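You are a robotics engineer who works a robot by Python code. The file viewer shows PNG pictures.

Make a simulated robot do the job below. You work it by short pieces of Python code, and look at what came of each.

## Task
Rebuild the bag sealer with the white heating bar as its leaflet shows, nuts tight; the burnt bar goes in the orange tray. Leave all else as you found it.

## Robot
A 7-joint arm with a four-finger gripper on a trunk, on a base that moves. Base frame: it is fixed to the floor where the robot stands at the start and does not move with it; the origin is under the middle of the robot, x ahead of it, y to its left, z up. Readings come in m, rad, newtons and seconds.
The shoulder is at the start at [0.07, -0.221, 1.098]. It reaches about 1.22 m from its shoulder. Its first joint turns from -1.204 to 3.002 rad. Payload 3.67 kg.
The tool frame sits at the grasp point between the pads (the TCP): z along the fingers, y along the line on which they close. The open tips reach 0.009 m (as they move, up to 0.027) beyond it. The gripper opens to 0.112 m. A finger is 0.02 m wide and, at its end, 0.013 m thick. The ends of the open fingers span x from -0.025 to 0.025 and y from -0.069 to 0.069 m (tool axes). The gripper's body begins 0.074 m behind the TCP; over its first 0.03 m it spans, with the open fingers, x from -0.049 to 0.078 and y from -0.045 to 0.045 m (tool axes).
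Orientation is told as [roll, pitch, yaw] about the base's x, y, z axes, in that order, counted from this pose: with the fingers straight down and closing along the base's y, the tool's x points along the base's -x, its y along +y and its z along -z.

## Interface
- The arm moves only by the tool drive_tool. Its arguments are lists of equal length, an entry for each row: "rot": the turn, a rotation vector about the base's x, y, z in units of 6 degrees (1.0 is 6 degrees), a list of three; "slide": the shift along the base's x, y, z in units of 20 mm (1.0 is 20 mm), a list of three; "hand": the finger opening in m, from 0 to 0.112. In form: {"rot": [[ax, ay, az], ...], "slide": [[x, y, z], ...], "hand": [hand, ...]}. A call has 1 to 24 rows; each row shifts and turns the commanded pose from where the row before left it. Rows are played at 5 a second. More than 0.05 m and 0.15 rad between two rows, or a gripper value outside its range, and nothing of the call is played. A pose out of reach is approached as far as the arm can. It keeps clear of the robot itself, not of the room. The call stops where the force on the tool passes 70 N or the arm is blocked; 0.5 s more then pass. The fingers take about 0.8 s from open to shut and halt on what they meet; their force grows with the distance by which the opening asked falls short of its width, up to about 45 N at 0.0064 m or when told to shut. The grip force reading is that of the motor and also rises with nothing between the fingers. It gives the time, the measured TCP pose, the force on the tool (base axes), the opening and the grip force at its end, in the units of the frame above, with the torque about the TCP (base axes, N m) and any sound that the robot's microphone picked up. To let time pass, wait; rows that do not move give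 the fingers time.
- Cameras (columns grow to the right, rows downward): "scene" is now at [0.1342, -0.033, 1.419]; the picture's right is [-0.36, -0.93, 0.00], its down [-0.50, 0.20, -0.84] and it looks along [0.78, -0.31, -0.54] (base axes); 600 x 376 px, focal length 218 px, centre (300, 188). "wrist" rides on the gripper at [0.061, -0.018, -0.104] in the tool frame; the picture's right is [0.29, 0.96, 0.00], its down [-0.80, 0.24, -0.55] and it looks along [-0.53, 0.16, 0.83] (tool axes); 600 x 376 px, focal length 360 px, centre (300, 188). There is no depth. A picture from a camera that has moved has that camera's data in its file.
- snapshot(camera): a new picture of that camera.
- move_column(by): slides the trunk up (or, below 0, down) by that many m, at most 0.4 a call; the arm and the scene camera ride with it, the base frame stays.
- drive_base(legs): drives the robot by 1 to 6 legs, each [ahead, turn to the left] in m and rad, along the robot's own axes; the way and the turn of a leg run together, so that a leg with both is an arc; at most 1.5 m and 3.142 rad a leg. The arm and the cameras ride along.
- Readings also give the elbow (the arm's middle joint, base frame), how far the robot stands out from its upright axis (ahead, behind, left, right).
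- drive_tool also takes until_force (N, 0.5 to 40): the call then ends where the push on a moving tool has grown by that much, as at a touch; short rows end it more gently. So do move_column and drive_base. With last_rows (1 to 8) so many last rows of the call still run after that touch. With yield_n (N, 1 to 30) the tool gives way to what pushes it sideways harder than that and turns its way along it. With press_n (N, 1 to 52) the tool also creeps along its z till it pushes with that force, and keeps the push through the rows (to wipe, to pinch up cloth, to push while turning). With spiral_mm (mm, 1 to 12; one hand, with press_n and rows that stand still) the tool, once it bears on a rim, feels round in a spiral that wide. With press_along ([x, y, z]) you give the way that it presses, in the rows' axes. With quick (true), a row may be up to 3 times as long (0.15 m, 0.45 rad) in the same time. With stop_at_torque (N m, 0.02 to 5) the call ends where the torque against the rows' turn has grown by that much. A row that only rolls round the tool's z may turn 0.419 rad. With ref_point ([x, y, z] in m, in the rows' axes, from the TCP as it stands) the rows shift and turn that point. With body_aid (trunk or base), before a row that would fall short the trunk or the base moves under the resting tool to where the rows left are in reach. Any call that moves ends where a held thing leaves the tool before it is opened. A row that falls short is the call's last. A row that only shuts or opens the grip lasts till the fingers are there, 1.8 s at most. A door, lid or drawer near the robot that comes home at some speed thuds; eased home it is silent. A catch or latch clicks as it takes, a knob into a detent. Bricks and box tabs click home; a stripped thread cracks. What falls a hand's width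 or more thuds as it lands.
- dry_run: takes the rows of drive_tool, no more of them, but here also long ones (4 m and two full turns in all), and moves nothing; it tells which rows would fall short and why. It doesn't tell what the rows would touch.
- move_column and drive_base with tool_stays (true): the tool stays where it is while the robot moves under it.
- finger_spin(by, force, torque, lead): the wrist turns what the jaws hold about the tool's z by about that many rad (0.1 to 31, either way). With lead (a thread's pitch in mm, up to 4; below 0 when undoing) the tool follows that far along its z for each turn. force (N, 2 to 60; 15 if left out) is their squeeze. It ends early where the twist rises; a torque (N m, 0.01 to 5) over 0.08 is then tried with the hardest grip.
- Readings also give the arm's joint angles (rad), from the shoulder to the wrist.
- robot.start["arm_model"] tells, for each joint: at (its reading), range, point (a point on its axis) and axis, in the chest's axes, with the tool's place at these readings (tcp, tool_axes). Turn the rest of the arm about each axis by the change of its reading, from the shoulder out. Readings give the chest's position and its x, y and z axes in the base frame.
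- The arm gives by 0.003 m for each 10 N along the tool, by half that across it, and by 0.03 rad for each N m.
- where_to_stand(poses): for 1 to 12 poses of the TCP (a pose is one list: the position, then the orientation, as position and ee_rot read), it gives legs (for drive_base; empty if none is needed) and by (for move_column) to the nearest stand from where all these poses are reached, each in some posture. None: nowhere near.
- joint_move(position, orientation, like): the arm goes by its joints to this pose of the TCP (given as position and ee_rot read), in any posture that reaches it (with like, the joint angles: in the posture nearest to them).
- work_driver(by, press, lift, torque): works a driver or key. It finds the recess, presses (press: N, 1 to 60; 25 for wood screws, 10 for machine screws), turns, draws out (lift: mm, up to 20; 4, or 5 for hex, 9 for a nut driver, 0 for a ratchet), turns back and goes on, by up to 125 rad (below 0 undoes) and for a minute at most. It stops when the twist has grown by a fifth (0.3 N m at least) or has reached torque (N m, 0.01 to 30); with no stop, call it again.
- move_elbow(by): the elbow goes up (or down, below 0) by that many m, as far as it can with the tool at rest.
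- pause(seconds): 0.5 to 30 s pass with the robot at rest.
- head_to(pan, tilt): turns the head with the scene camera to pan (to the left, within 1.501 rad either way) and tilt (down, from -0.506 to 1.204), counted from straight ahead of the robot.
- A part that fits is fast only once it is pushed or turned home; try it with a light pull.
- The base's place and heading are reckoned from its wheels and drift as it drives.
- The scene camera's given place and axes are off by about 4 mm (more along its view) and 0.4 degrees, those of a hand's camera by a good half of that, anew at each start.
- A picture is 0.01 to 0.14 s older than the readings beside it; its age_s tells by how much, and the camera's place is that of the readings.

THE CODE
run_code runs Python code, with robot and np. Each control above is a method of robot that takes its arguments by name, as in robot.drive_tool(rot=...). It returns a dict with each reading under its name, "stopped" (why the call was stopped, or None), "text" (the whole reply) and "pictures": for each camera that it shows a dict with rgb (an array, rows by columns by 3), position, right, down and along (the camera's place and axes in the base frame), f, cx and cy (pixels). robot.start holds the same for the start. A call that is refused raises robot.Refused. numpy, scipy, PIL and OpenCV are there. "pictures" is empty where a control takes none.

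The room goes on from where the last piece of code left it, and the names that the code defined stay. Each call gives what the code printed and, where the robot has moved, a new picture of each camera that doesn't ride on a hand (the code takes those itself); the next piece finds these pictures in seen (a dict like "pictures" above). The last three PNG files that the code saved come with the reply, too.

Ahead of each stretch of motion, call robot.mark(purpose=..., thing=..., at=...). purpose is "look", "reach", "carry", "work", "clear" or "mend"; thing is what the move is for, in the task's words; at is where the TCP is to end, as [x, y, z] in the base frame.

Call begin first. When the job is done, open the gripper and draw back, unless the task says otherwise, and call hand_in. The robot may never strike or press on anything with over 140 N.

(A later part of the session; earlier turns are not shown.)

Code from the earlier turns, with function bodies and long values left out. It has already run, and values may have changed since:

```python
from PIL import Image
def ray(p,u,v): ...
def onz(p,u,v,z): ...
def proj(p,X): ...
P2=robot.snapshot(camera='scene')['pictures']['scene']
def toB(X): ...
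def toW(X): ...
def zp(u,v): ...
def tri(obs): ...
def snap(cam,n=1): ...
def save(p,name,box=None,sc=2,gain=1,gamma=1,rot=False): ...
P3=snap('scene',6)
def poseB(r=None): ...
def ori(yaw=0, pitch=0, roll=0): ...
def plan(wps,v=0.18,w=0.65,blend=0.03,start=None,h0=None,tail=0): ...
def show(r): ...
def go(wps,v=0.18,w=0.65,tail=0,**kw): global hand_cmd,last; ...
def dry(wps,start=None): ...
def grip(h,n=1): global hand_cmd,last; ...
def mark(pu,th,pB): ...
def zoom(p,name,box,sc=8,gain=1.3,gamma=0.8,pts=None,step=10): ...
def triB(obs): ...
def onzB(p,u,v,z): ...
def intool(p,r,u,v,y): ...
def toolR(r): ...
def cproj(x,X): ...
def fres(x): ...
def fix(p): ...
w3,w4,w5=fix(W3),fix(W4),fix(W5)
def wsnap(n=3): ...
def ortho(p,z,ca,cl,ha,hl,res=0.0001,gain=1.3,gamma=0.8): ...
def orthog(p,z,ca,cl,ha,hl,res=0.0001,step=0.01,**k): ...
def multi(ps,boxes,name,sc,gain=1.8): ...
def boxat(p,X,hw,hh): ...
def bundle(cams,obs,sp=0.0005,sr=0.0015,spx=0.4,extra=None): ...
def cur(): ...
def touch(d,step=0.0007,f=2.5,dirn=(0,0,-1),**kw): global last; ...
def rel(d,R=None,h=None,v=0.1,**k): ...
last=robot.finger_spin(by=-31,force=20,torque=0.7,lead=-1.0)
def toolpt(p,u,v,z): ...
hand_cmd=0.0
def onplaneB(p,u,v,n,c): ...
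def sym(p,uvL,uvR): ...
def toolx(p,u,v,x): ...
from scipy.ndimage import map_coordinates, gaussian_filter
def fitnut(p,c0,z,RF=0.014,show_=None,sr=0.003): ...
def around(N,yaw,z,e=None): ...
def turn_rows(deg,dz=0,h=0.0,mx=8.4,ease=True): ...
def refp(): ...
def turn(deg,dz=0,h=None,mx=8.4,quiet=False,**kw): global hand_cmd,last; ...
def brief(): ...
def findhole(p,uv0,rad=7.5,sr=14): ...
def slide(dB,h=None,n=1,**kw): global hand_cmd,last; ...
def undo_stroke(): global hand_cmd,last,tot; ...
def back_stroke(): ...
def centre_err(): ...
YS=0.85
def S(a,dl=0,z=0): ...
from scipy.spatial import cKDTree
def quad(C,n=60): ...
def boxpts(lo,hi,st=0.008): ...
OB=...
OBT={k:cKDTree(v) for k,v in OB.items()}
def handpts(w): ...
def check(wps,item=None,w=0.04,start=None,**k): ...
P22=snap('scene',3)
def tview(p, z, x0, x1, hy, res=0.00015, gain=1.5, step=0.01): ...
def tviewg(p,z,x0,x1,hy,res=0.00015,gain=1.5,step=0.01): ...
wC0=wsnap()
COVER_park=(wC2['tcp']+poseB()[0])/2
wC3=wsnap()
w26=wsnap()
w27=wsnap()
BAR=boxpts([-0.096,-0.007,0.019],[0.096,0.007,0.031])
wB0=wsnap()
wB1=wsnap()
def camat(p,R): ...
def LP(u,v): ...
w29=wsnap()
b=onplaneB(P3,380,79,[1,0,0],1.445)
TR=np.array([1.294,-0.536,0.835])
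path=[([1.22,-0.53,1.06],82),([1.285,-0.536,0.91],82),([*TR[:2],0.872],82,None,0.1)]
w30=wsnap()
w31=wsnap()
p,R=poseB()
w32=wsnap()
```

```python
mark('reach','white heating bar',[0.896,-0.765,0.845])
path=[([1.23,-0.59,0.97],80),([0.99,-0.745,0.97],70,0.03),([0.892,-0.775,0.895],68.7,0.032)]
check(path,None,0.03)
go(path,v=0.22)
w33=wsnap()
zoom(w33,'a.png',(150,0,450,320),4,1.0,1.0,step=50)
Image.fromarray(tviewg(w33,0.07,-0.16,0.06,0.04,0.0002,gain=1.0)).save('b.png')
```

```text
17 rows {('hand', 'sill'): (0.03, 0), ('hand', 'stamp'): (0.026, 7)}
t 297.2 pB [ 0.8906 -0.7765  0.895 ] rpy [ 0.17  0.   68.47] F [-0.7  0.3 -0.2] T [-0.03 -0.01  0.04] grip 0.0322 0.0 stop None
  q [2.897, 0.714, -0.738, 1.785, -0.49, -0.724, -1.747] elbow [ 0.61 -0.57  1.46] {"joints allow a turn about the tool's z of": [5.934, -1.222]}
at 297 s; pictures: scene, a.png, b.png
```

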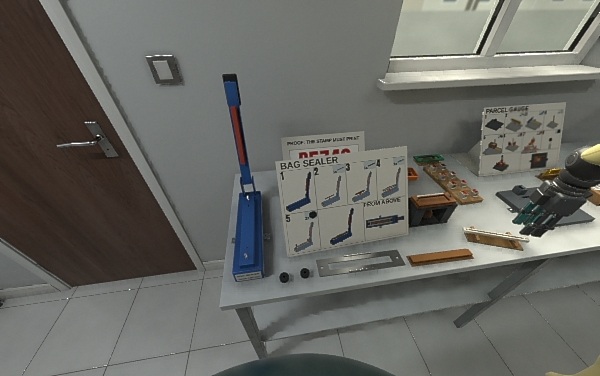

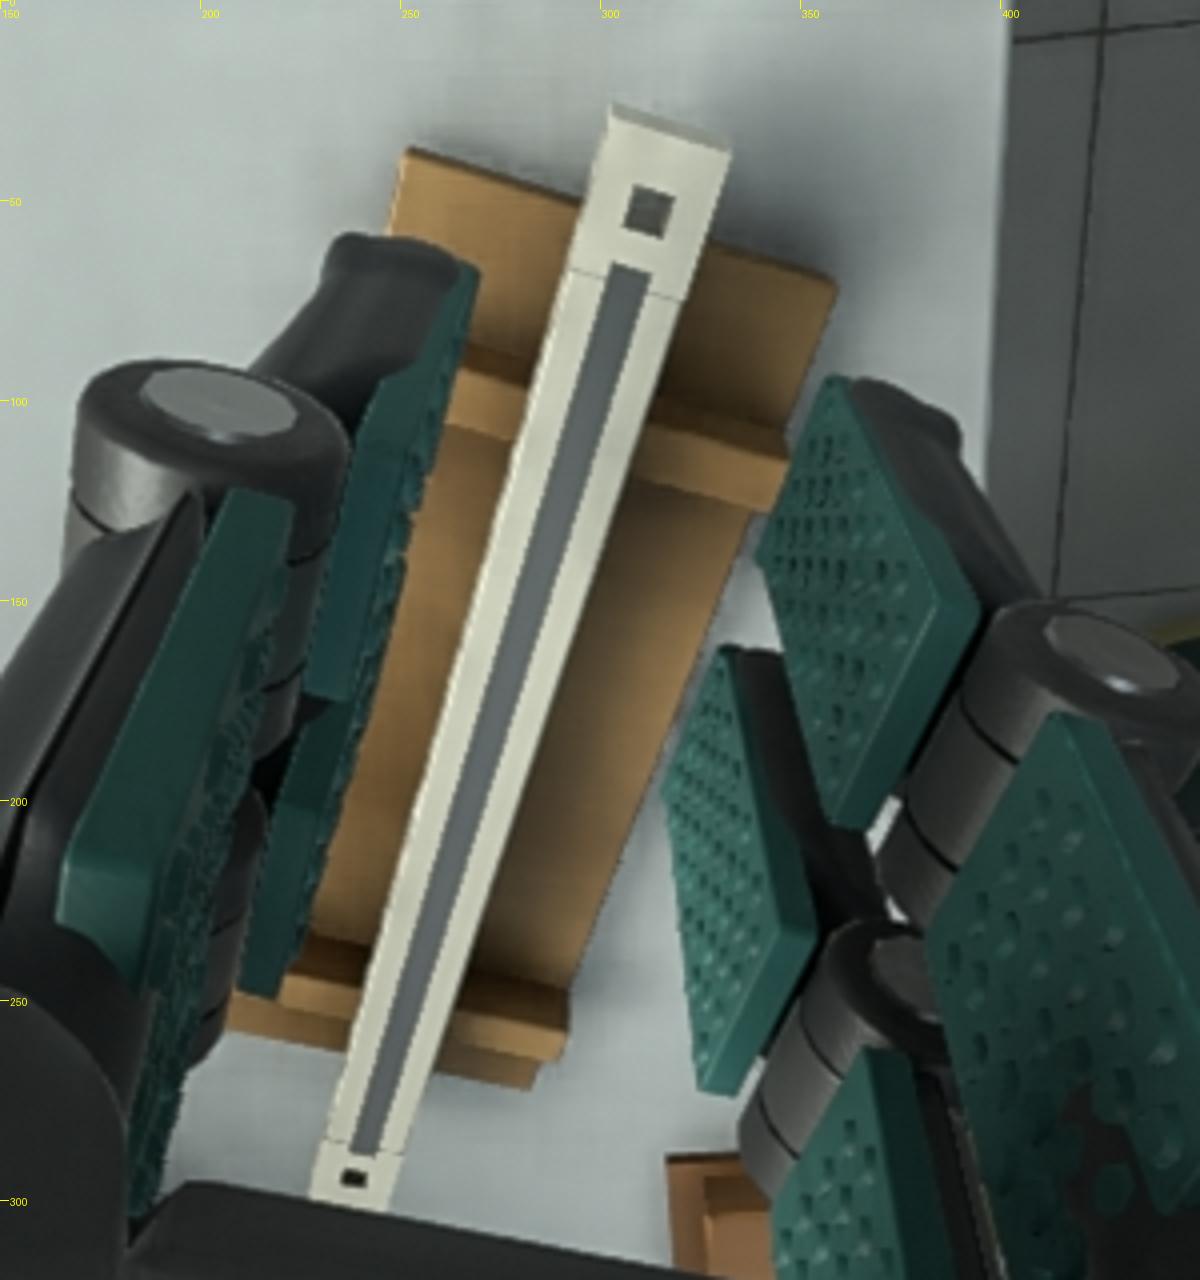

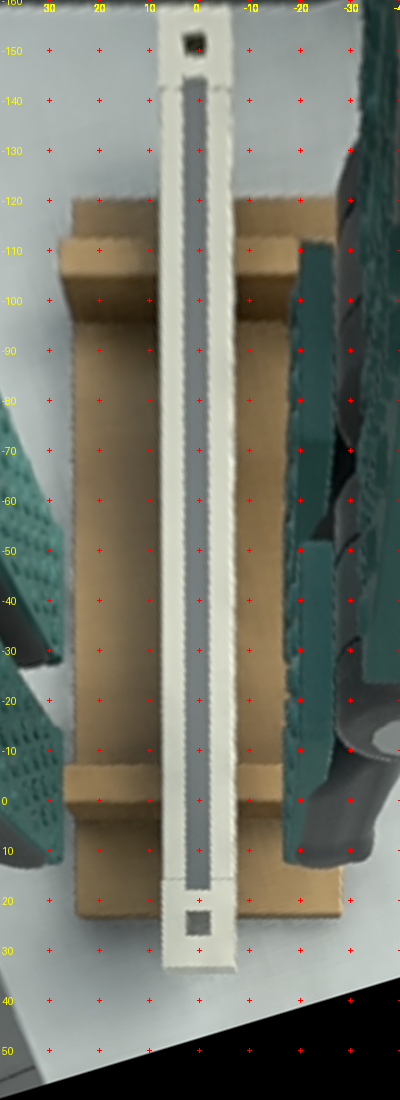

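```python
print(last['text'])
d=w33['R']@np.array([-0.013,0.0002,0.048]);p,R=poseB()
go([(p+d*[1,1,0.6],68.7,0.026),(p+d,68.7,None,0.05)],v=0.08)
w34=wsnap()
grip(0.0088,2)
wW0=wsnap()
mark('carry','white heating bar',S(0.9825,0,0.899))
touch(0.014,step=0.0035,f=8,dirn=(0,0,1))
wW1=wsnap()
Image.fromarray(np.hstack([tviewg(p,0.02,-0.1,0.055,0.03,0.00015,gain=1.0) for p in (w34,wW0,wW1)])).save('a.png')
WBAR=boxpts([-0.145,-0.007,0.019],[0.047,0.007,0.031])
path=[([0.89,-0.74,0.905],68),([0.86,-0.5,0.94],62),([0.85,-0.2,0.95],50),([0.85,-0.05,0.95],30),([0.875,0.07,0.945],8),(S(0.965,0,0.93),YS)]
check(path,WBAR,0.014,v=0.22);dry(path)
```

```text
time: 297.2
position: [0.4858, -1.0771, 0.895]
ee_rot: [0.003, 0.0, 0.765]
force: [-0.5, 0.6, -0.2]
ft_torque: [-0.03, 0.0, 0.04]
grip_width: 0.0322
gripper_force: 0.0
joint angles: [2.897, 0.714, -0.738, 1.785, -0.49, -0.724, -1.747]
elbow: [0.314, -0.7758, 1.4572]
joints allow a turn about the tool's z of: [5.934, -1.222]
trunk travel left (down, up): [-0.547, 0.293]
robot x, y, heading: [0.3772, -0.1711, -0.418]
stands out: [0.537, 0.28, 0.3, 0.873]
chest position: [0.3794, -0.1758, 1.0986]
chest axes: [[0.9127, -0.4086, -0.0002], [0.4086, 0.9127, 0.0054], [-0.0021, -0.005, 1.0]]
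head pan, tilt: [-0.15, 0.7]
t 299.6 pB [ 0.8956 -0.7652  0.8453] rpy [-0.17  0.06 69.04] F [1.3 0.1 2.5] T [ 0.05  0.01 -0.05] grip 0.0265 0.1 stop None
  q [2.761, 0.709, -0.726, 1.794, -0.365, -0.609, -1.843] elbow [ 0.66 -0.57  1.44] {"joints allow a turn about the tool's z of": [5.934, -1.396]}
t 300.5 pB [ 0.8959 -0.7655  0.8454] rpy [-0.06 -0.06 69.04] F [-0.7  1.5  1.7] T [ 0.02 -0.    0.02] grip 0.0142 28.2 stop None
  q [2.759, 0.71, -0.724, 1.792, -0.365, -0.611, -1.843] elbow [ 0.66 -0.57  1.44] {'mean force': [0.24, -0.12, 0.69], "joints allow a turn about the tool's z of": [5.934, -1.396]}
t 302.6 pB [ 0.8963 -0.7636  0.8597] rpy [-0.06  0.06 69.04] F [ 0.1  0.3 -0.8] T [-0.04  0.04 -0.03] grip 0.0142 27.9 stop None
  q [2.782, 0.693, -0.733, 1.799, -0.361, -0.63, -1.843] elbow [ 0.65 -0.57  1.45] {"joints allow a turn about the tool's z of": [5.934, -1.396]}
24 rows {('item', 'stamp'): (0.046, 0), ('item', 'leaf'): (0.029, 16), ('item', 'rail'): (0.01, 23), ('hand', 'rail'): (0.014, 23), ('hand', 'sealer'): (0.05, 23), ('item', 'sealer'): (0.046, 23)}
would fall short: row 6, 7 (row 6: joint 4 at its end (1 is at the shoulder); short by 0.095 m and 0.105 rad; another posture of the arm reaches the last pose; with body_aid the robot looks for a place from which the rows are in reach)
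at 303 s; pictures: scene, a.png
```

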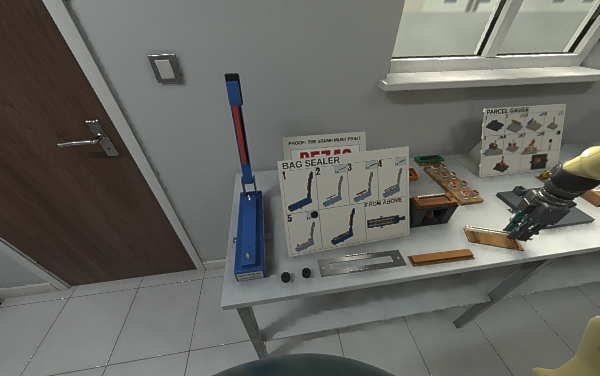

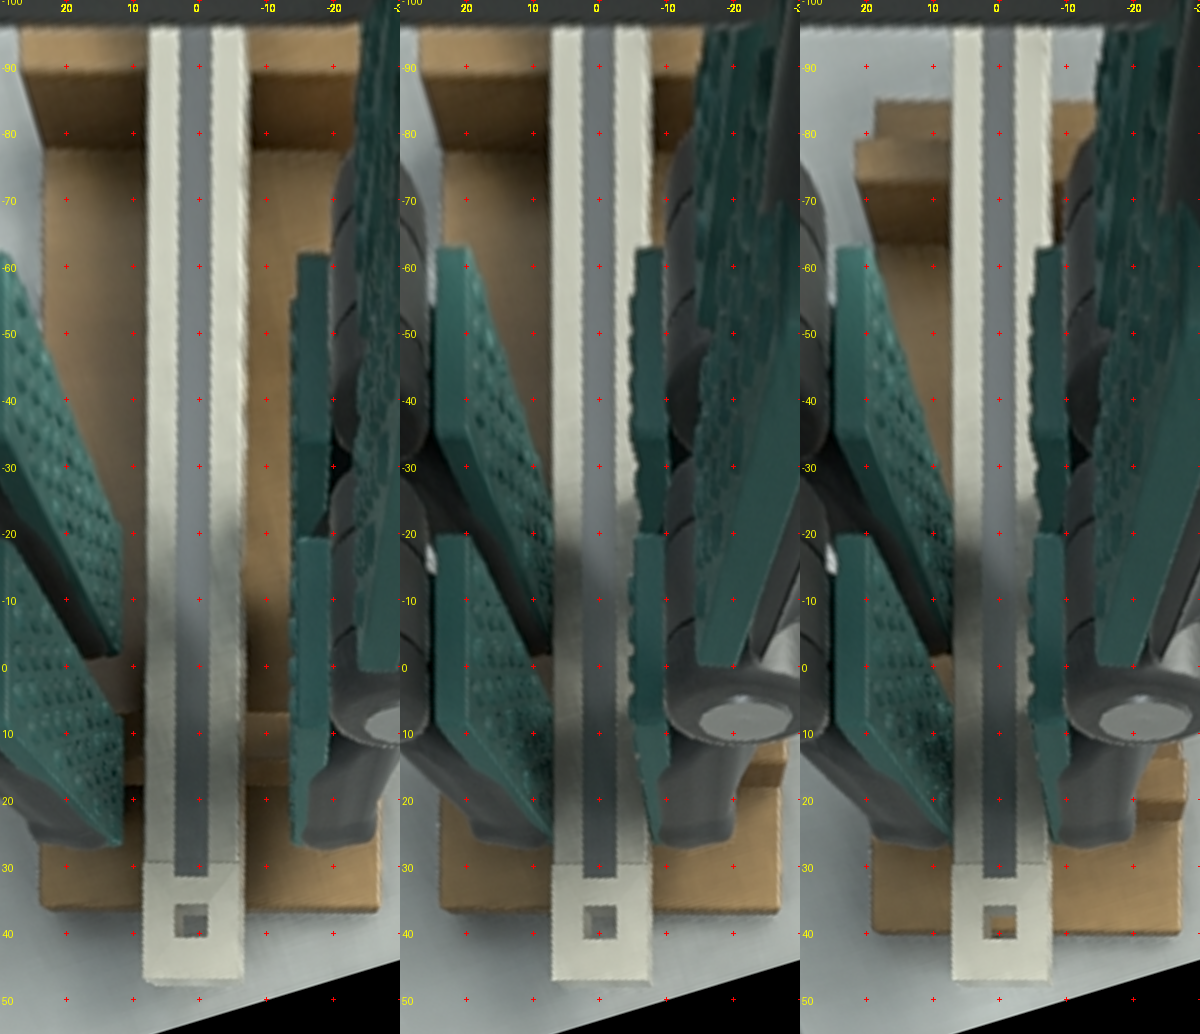

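```python
path=[([0.895,-0.74,0.905],68),([0.885,-0.5,0.955],62),([0.892,-0.22,0.97],50),([0.875,-0.05,0.965],30),([0.89,0.07,0.95],8),(S(0.975,0,0.93),YS),(S(0.9835,0.0002,0.908),YS,None,0.06)]
check(path,WBAR,0.014,v=0.23);
rr=robot.dry_run(**plan(path,0.25));print(rr['text'])
if 'every row' in rr['text']:
    go(path,v=0.25)
    w35=wsnap();print(w35['tcp'])
    zoom(w35,'a.png',(180,0,440,320),4,1.2,0.8,step=20)
    Image.fromarray(np.hstack([tviewg(w35,0.0385,-0.125,0.055,0.035,0.00015,gain=1.3),tviewg(wB1,0.0443,-0.125,0.055,0.035,0.00015,gain=1.3),tviewg(w27,0.0297,-0.125,0.055,0.035,0.00015,gain=1.3)])).save('b.png')
```

```text
25 rows {('item', 'stamp'): (0.042, 4), ('item', 'leaf'): (0.01, 15), ('item', 'rail'): (0.0, 23), ('hand', 'rail'): (0.001, 24), ('item', 'sealer'): (0.024, 24), ('hand', 'sealer'): (0.029, 24), ('hand', 'leaf'): (0.054, 24), ('item', 'lever'): (0.057, 24)}
every row is in reach
t 309.1 pB [0.9833 0.0853 0.9089] rpy [-0.11  0.06  0.69] F [ 0.  -0.3  0.1] T [-0.    0.01  0.  ] grip 0.0142 27.8 stop None
  q [2.641, -0.236, 0.497, 2.056, -0.099, -0.545, 0.627] elbow [ 0.76 -0.08  1.53] {"joints allow a turn about the tool's z of": [0.0, -4.538]}
[0.98184972 0.08579779 0.9094244 ]
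at 309 s; pictures: scene, a.png, b.png
```

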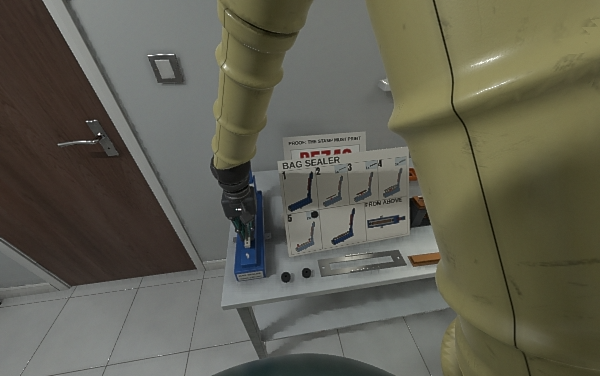

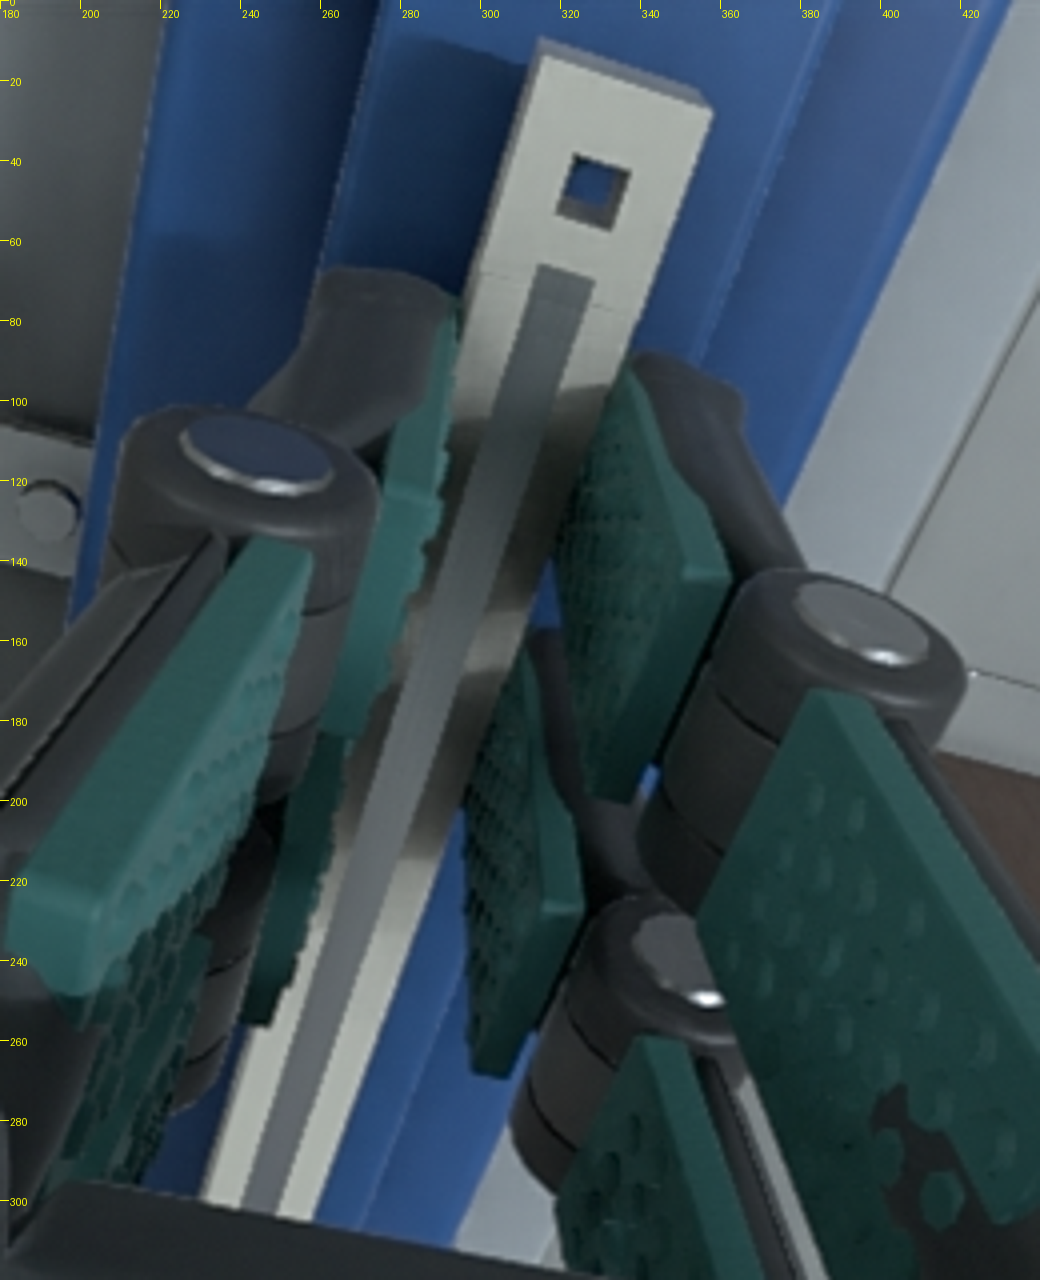

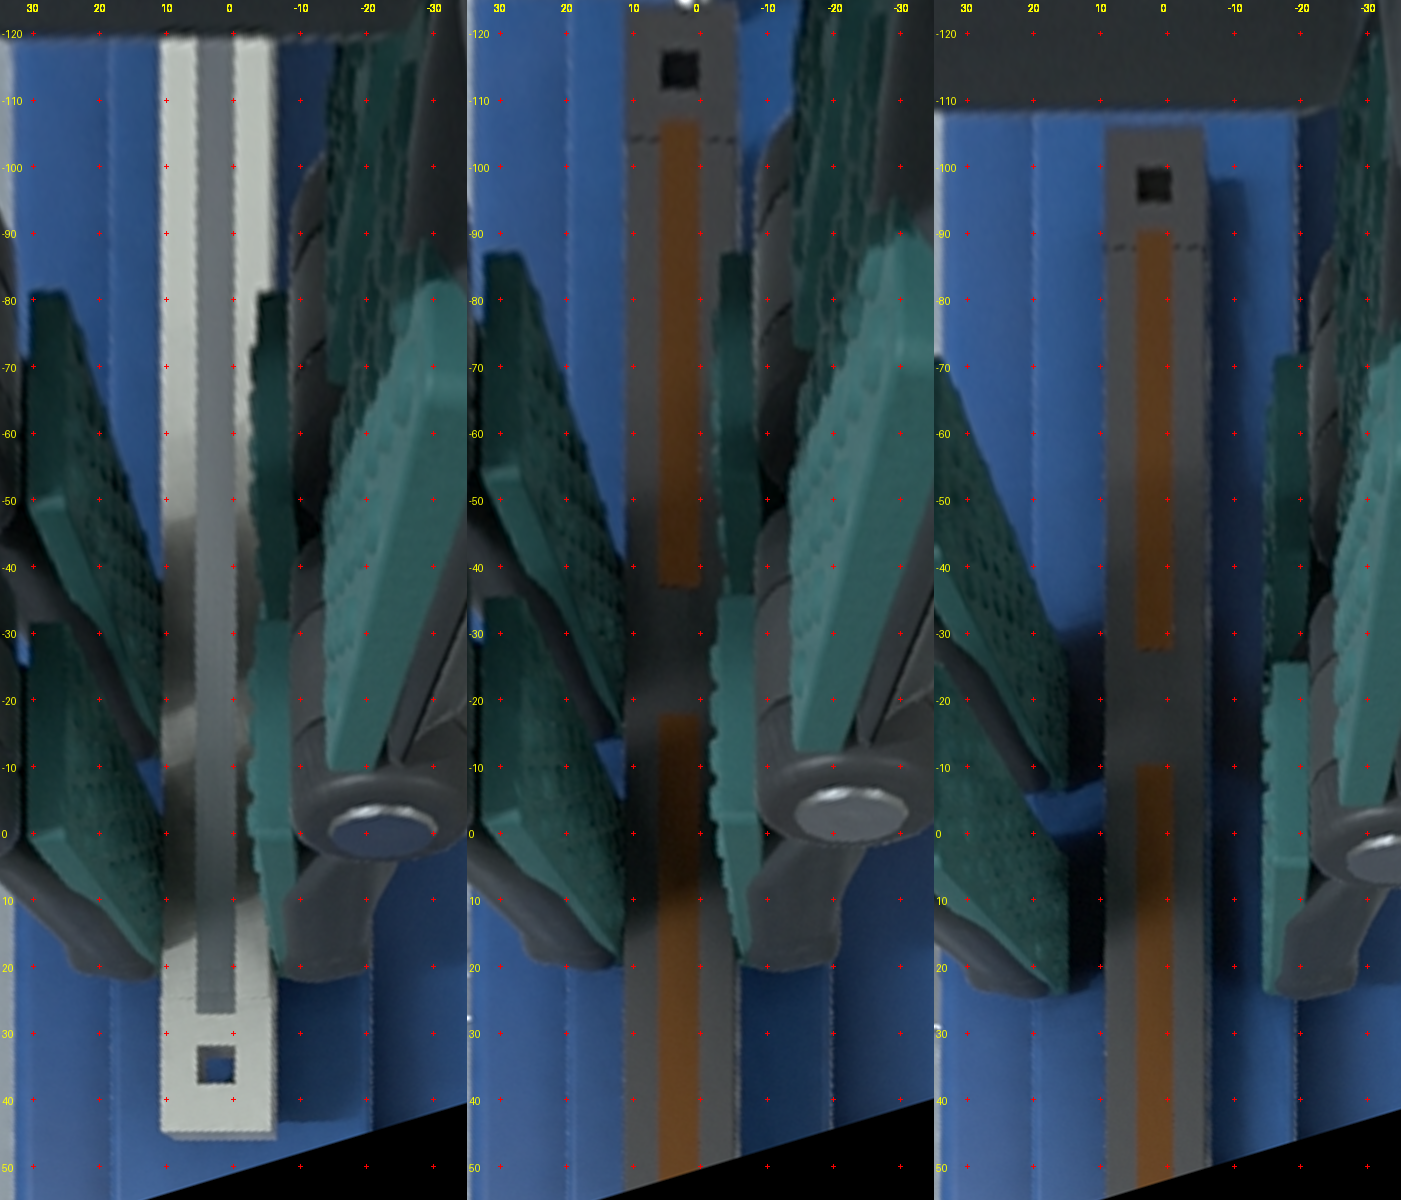

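```python
def edge_fit(p,z,y0,xr,mode='ridge',hw=0.0025,ch=None,res=0.0001):
    a,xs,ys=tview(p,z,min(r[0] for r in xr),max(r[1] for r in xr),0.045,res)
    g=a.mean(2) if ch is None else a@np.array(ch,float)
    out=[]
    for r in xr:
        for x in np.arange(r[0],r[1]-0.0099,0.01):
            pr=gaussian_filter(g[(xs>=x)&(xs<x+0.01)].mean(0),2)
            sc={'ridge':pr-gaussian_filter(pr,10),'up':np.gradient(pr),'down':-np.gradient(pr)}[mode]
            m=np.abs(ys-y0)<hw;out.append((x+0.005,ys[m][sc[m].argmax()]))
    out=np.array(out);k=np.polyfit(out[:,0],out[:,1],1) if len(out)>1 else [0,out[0,1]]
    print('  y0 %.2f mm  yaw %.2f deg  mean %.2f'%(k[1]*1000,-np.degrees(k[0]),out[:,1].mean()*1000),(out[:,1]*1000).round(1));return k
print('rail L');edge_fit(w35,0.040,0.0185,[(-0.118,-0.083),(0.024,0.055)]);print('rail R');edge_fit(w35,0.040,-0.021,[(0.022,0.043)])
print('ribbon');edge_fit(w35,0.018,0.0025,[(-0.09,-0.035),(0.018,0.03)],'down',0.0015);edge_fit(w35,0.018,-0.0025,[(-0.09,-0.035),(0.018,0.03)],'up',0.0015)
print('hole',toolpt(w35,328.2,48,0.018))
print('old: rail L');edge_fit(w27,0.0297,0.0195,[(-0.105,-0.05),(0.026,0.055)]);print('rail R');edge_fit(w27,0.0297,-0.0195,[(-0.105,-0.075),(0.026,0.045)])
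print('ribbon');edge_fit(w27,0.0205,0.003,[(-0.075,-0.025),(0.0,0.05)],'up',0.0015,[1,0,-1]);edge_fit(w27,0.0205,-0.002,[(-0.075,-0.025),(0.0,0.05)],'down',0.0015,[1,0,-1])
b35=onzB(w35,192,128.3,0.805);b0=onzB(wB0,199.3,54.5,0.805);b4=onzB(w4,487/2.5,395/2.5,0.805)
h35=onzB(w35,328.2,48,w35['tcp'][2]-0.018)
print('bolt',b35,b0,b4,'hole now',h35,'rear hole',onzB(wB0,247.7,290.5,0.8785),'nut',onzB(w4,275.3,81.2,0.8915))
print('w26 pin',onzB(w26,296.6,102,0.8765),'hole',onzB(w26,295.7,103,0.8785),'stud',onzB(w26,320,40,0.888))
```

```text
rail L
  y0 18.14 mm  yaw 0.28 deg  mean 18.30 [18.7 18.6 18.6 18.5 17.7 17.7]
rail R
  y0 -20.50 mm  yaw -0.00 deg  mean -20.50 [-20.5 -20.5]
ribbon
  y0 2.43 mm  yaw 0.01 deg  mean 2.43 [2.4 2.4 2.5 2.4 2.5 2.4]
  y0 -2.61 mm  yaw 0.05 deg  mean -2.57 [-2.5 -2.5 -2.6 -2.6 -2.6 -2.6]
hole [ 0.03858191 -0.00018025  0.018     ]
old: rail L
  y0 19.73 mm  yaw 0.06 deg  mean 19.77 [19.8 19.8 19.8 19.8 19.8 20.  19.4]
rail R
  y0 -19.03 mm  yaw -0.05 deg  mean -19.08 [-19.1 -19.1 -19.1 -19. ]
ribbon
  y0 3.24 mm  yaw 0.05 deg  mean 3.25 [3.3 3.3 3.2 3.3 3.3 3.3 3.2 3.2 3.2 3.2]
  y0 -1.87 mm  yaw 0.08 deg  mean -1.85 [-1.7 -1.8 -1.8 -1.8 -1.9 -1.9 -1.9 -1.9 -1.9 -1.9]
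bolt [1.03013245 0.03188163 0.805     ] [1.03230409 0.03153564 0.805     ] [1.03147627 0.03076768 0.805     ] hole now [0.94324672 0.0851062  0.8914244 ] rear hole [1.11987258 0.08651873 0.8785    ] nut [0.91203879 0.08369488 0.8915    ]
w26 pin [0.94475214 0.08461785 0.8765    ] hole [0.94467952 0.0841483  0.8785    ] stud [0.91181602 0.08459293 0.888     ]
at 309 s; pictures: none, as the robot has not moved
```

```python
slide([0.0002,-0.0006,-0.0045],n=3,until_force=2.5);show(last)
w36=wsnap();print(w36['tcp'])
zr=(w36['tcp'][2]+poseB()[0][2])/2-0.8693
edge_fit(w36,zr,0.019,[(-0.113,-0.08),(0.024,0.055)]);edge_fit(w36,zr,-0.02,[(0.023,0.044)])
print(onzB(w36,328.2,48,w36['tcp'][2]-0.018))
zoom(w36,'a.png',(170,0,400,170),6,1.3,0.8,step=10)
```

```text
t 310.1 pB [0.9819 0.0844 0.9054] rpy [-0.11  0.06  0.69] F [ 0.4 -0.5 -0.6] T [-0.01  0.02  0.  ] grip 0.0142 27.8 stop None
  q [2.634, -0.237, 0.494, 2.058, -0.099, -0.536, 0.625] elbow [ 0.76 -0.08  1.52] {"joints allow a turn about the tool's z of": [0.0, -4.538]}
[0.98348568 0.08426955 0.9056817 ]
  y0 19.68 mm  yaw 0.29 deg  mean 19.83 [20.2 20.2 20.1 20.  19.3 19.2]
  y0 -19.20 mm  yaw 0.00 deg  mean -19.20 [-19.2 -19.2]
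[0.94489676 0.08355426 0.8876817 ]
at 310 s; pictures: scene, a.png
```

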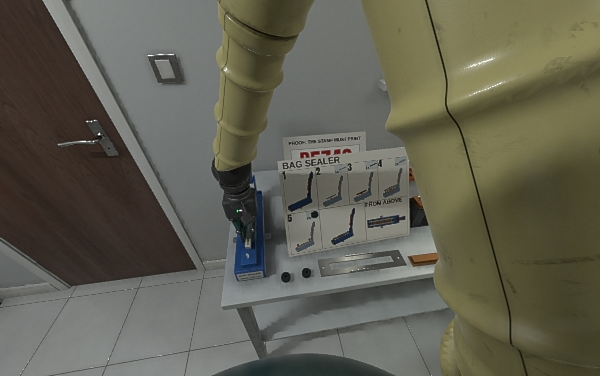

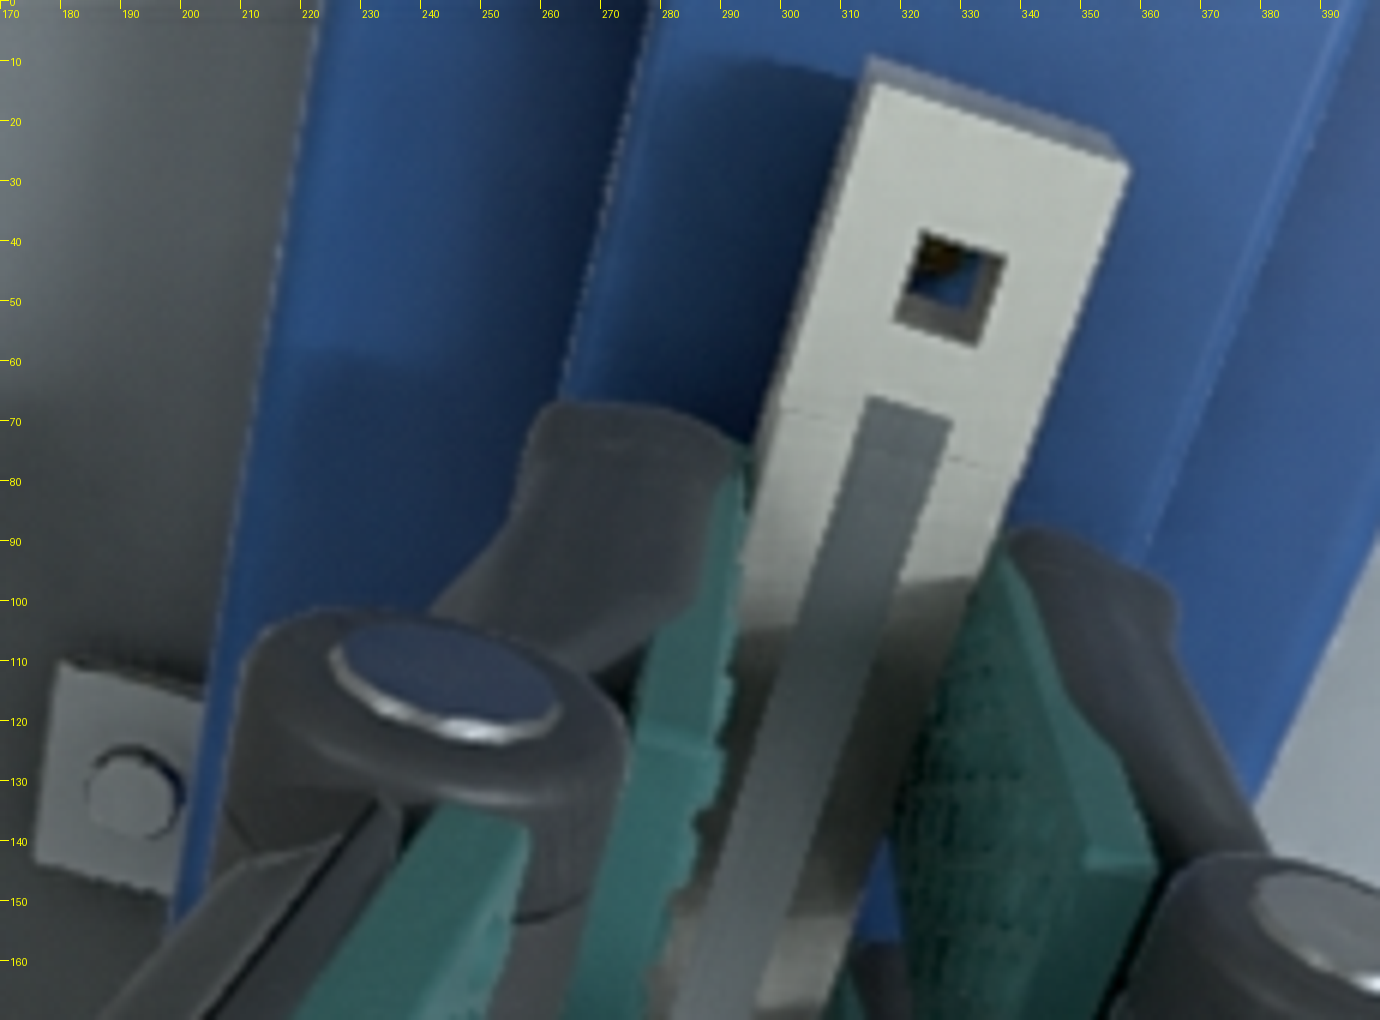

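```python
print(toolpt(w36,325.5,42,0.030))
def rows(L,**kw):
    global last
    last=robot.drive_tool(rot=[(toW(np.array(r[1] if len(r)>1 else [0,0,0],float))/6).tolist() for r in L],slide=[(toW(np.array(r[0],float))/0.02).tolist() for r in L],hand=[hand_cmd]*len(L),**kw);show(last);return last
rows([([0,0.0004,-0.001],[0,0,0.25])]+[([0,0,-0.001],)]*11,until_force=5)
w37=wsnap();print(w37['tcp'])
zr=(w37['tcp'][2]+poseB()[0][2])/2-0.8693
edge_fit(w37,zr,0.019,[(-0.103,-0.07),(0.024,0.055)]);edge_fit(w37,zr,-0.02,[(0.025,0.046)])
zoom(w37,'a.png',(180,0,440,320),4,1.2,0.8,step=20)
```

```text
[ 0.03796863 -0.00014583  0.03      ]
t 312.7 pB [0.9834 0.0852 0.8971] rpy [-0.11 -0.06  0.69] F [-1.  -0.2  1.3] T [-0.03 -0.11 -0.02] grip 0.0142 28.2 stop stopped in row 11: the force on the tool changed by as much as was asked; the commanded pose now lies on the row's line, as far along as the tool got
  q [2.608, -0.22, 0.508, 2.058, -0.171, -0.525, 0.689] elbow [ 0.77 -0.08  1.52] {"joints allow a turn about the tool's z of": [0.0, -4.538], 'stopped in row 11': "the force on the tool changed by as much as was asked; the commanded pose now lies on the row's line, as far along as the tool got"}
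[0.98426636 0.08487581 0.89818554]
  y0 18.89 mm  yaw 0.30 deg  mean 19.02 [19.4 19.3 19.3 19.1 18.5 18.5]
  y0 -15.80 mm  yaw 5.73 deg  mean -19.30 [-18.8 -19.8]
at 313 s; pictures: scene, a.png
```

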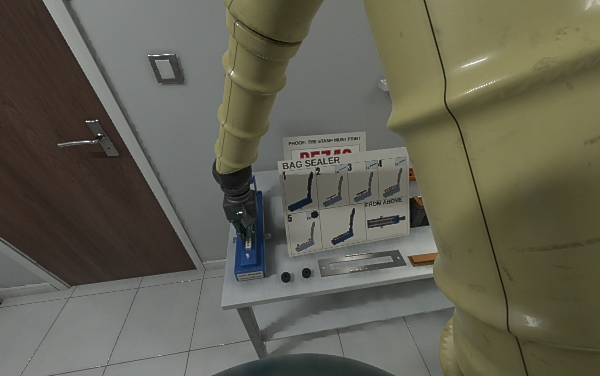

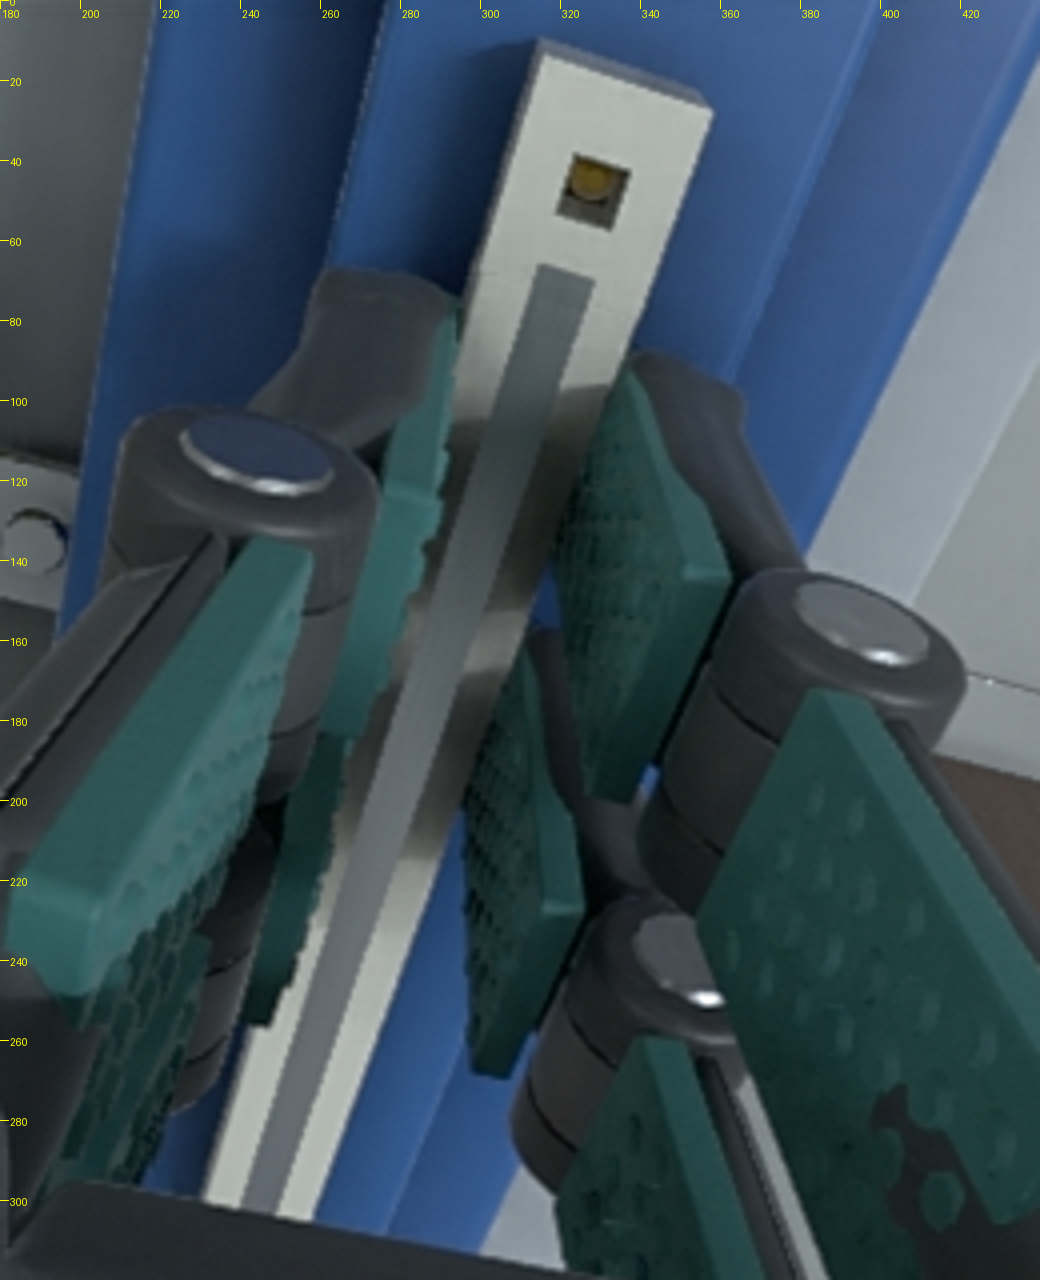

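```python
mark('clear','white heating bar',S(0.983,0,0.95))
grip(0.026)
w38=wsnap()
p,R=poseB()
go([([p[0],p[1],0.948],None)],v=0.1)
w39=wsnap()
Image.fromarray(np.hstack([orthog(w39,0.8785,1.03,0.086,0.11,0.03,0.00016,gain=1.1),orthog(w27,0.8785,1.03,0.086,0.11,0.03,0.00016),orthog(w26,0.8785,1.03,0.086,0.11,0.03,0.00016)])).save('b.png')
multi([w38,w39],[(200,0,400,320)]*2,'a.png',3.6,1.2)
```

```text
t 313.3 pB [0.9823 0.0852 0.896 ] rpy [-0.11 -0.06  0.69] F [-0.2  1.2  1. ] T [ 0.07 -0.01  0.  ] grip 0.0258 0.3 stop None
  q [2.609, -0.22, 0.508, 2.059, -0.171, -0.524, 0.689] elbow [ 0.77 -0.08  1.52] {'mean force': [0.18, -0.11, 0.77], "joints allow a turn about the tool's z of": [0.0, -4.538]}
t 314.6 pB [0.9827 0.0847 0.949 ] rpy [-0.11 -0.06  0.69] F [-0.4  0.   0.5] T [-0.01  0.03  0.  ] grip 0.0258 0.0 stop None
  q [2.683, -0.178, 0.532, 2.047, -0.157, -0.62, 0.677] elbow [ 0.74 -0.1   1.54] {"joints allow a turn about the tool's z of": [0.349, -4.538]}
at 315 s; pictures: scene, b.png, a.png
```

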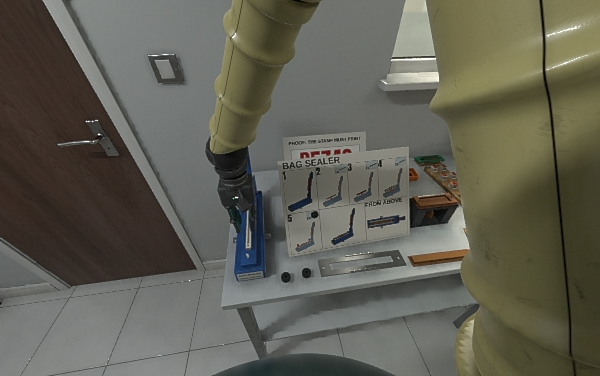

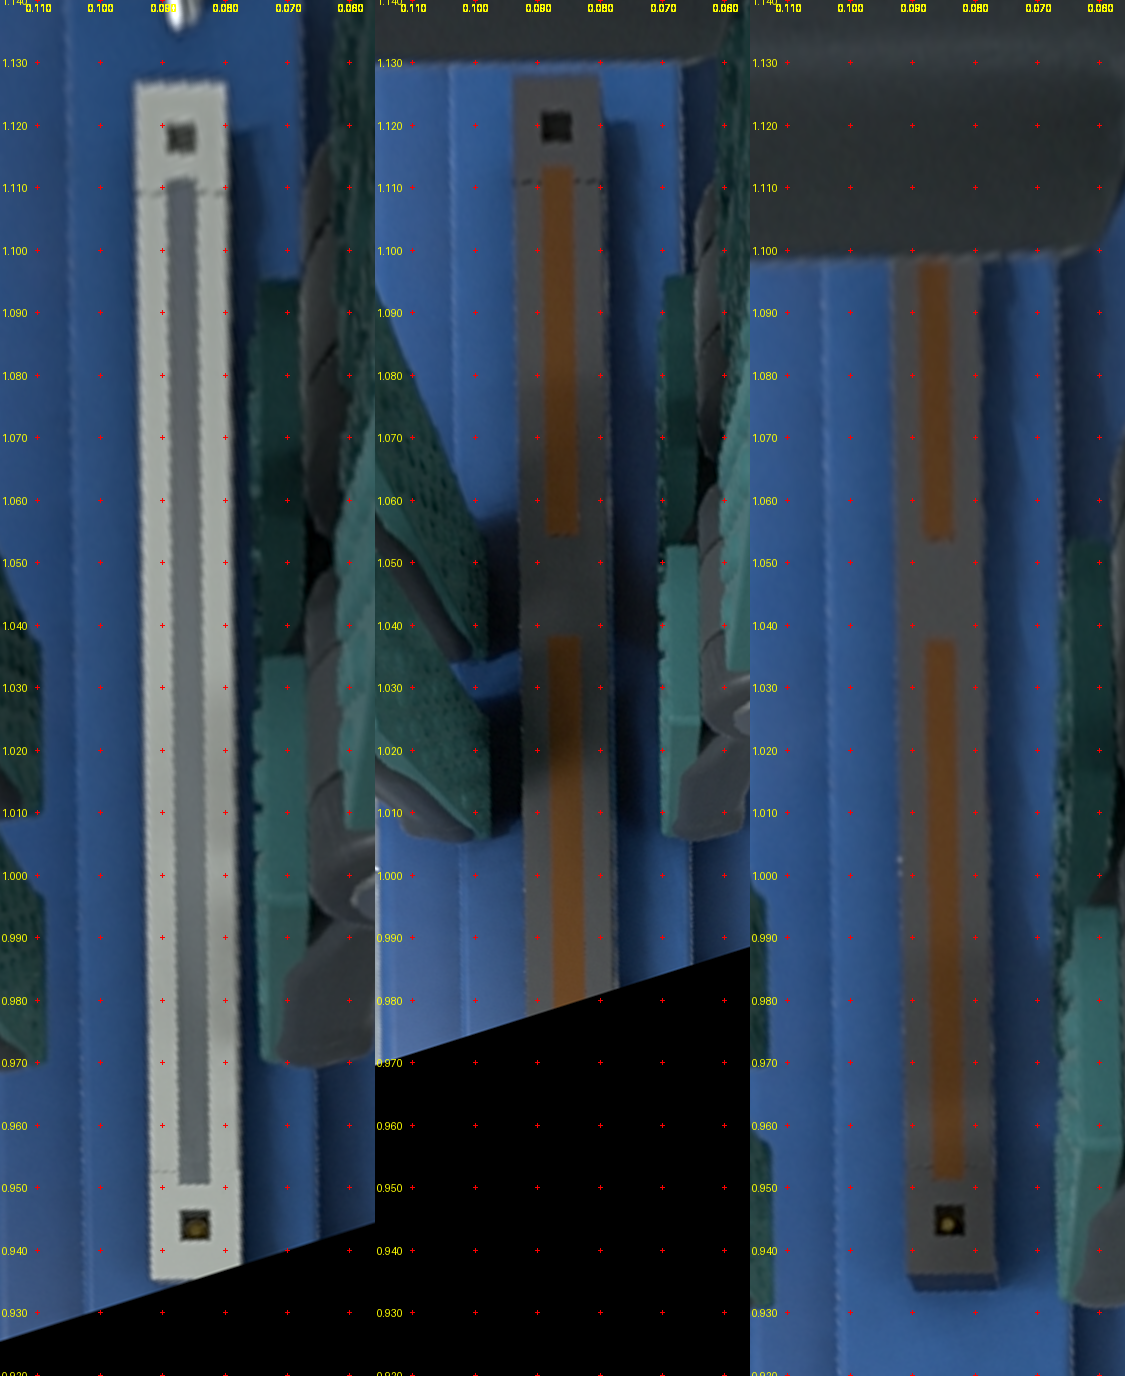

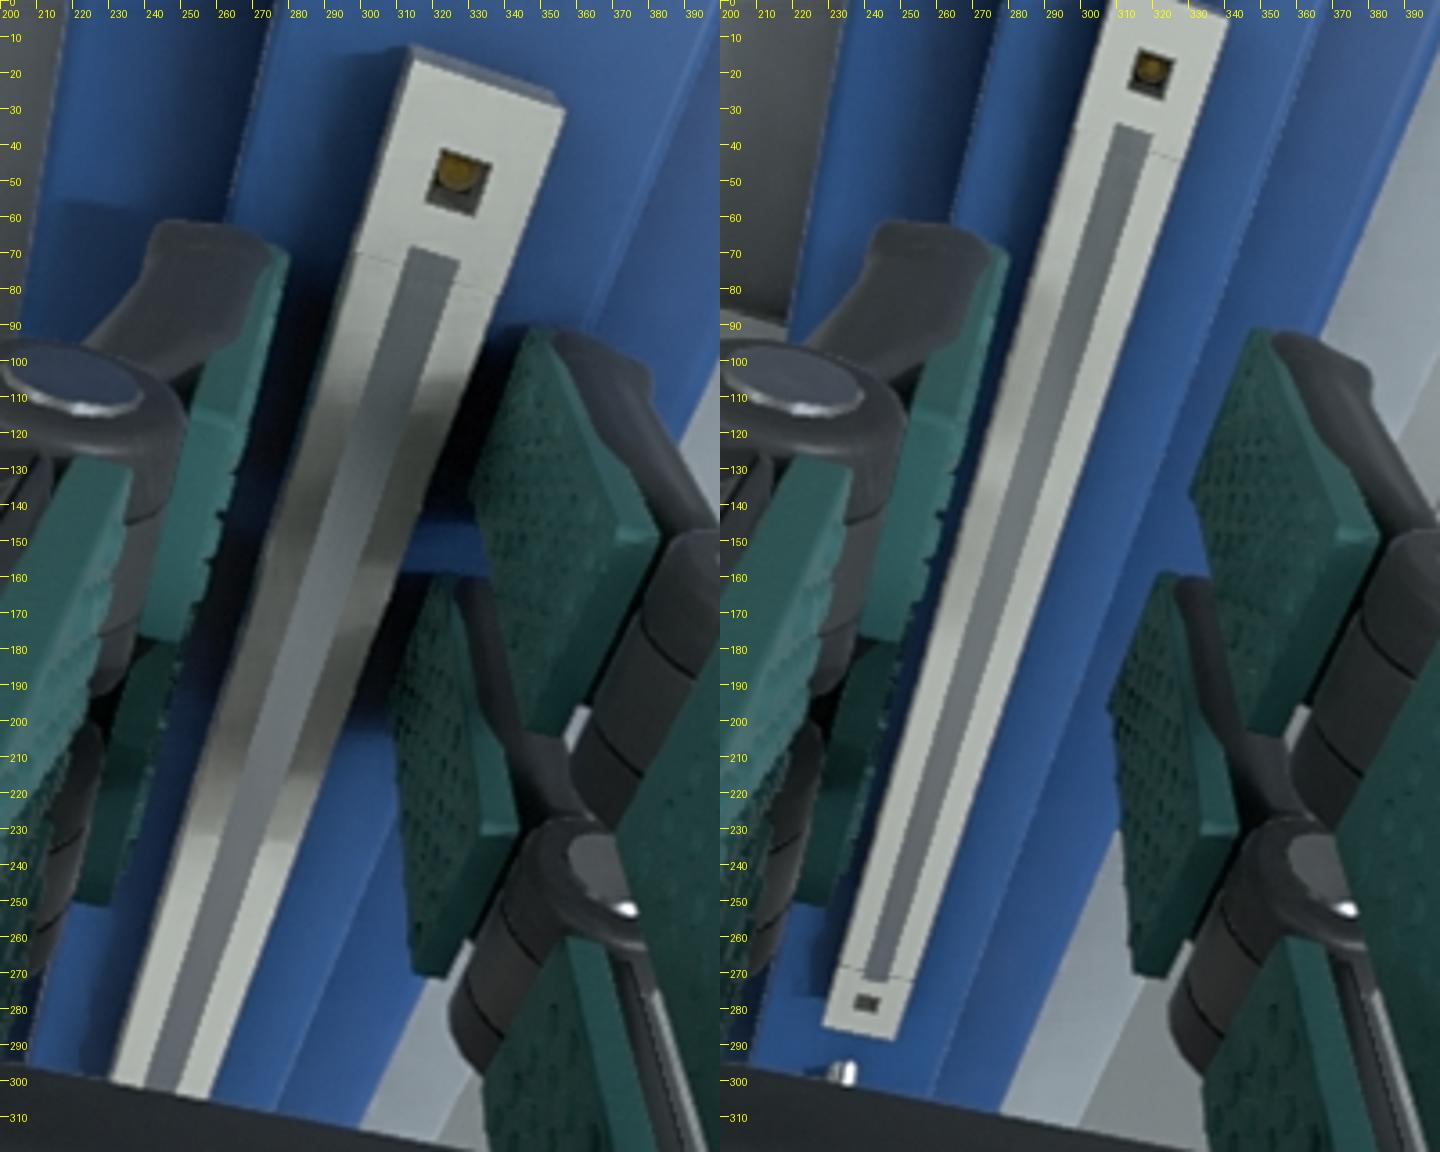

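```python
mark('reach','brown cover',COVER_park)
C=COVER_park
path=[([0.90,0.0,0.95],15),([0.89,-0.25,0.93],55,0.034),([C[0],C[1]+0.02,0.875],89.5),([C[0],C[1],0.855],89.5),(C,89.5,None,0.06)]
check(path,None,0.034,v=0.23)
go(path,v=0.23)
w40=wsnap();print(w40['tcp'],C)
Image.fromarray(np.hstack([tviewg(p,0.02,-0.1,0.055,0.03,0.00015,gain=1.2) for p in (wC0,wC3,w40)])).save('a.png')
```

```text
17 rows {('hand', 'leaf'): (0.053, 1), ('hand', 'rail'): (0.033, 0)}
t 318.5 pB [ 0.872  -0.481   0.8349] rpy [ 0.11 -0.17 89.61] F [0.1 0.5 0. ] T [-0.01  0.    0.  ] grip 0.0341 0.1 stop None
  q [2.84, 0.656, -0.421, 2.321, -1.096, -0.478, -1.164] elbow [ 0.64 -0.54  1.47] {"joints allow a turn about the tool's z of": [6.283, -1.92]}
[ 0.87201559 -0.48110834  0.83452038] [ 0.87217812 -0.48073461  0.83438578]
at 318 s; pictures: scene, a.png
```

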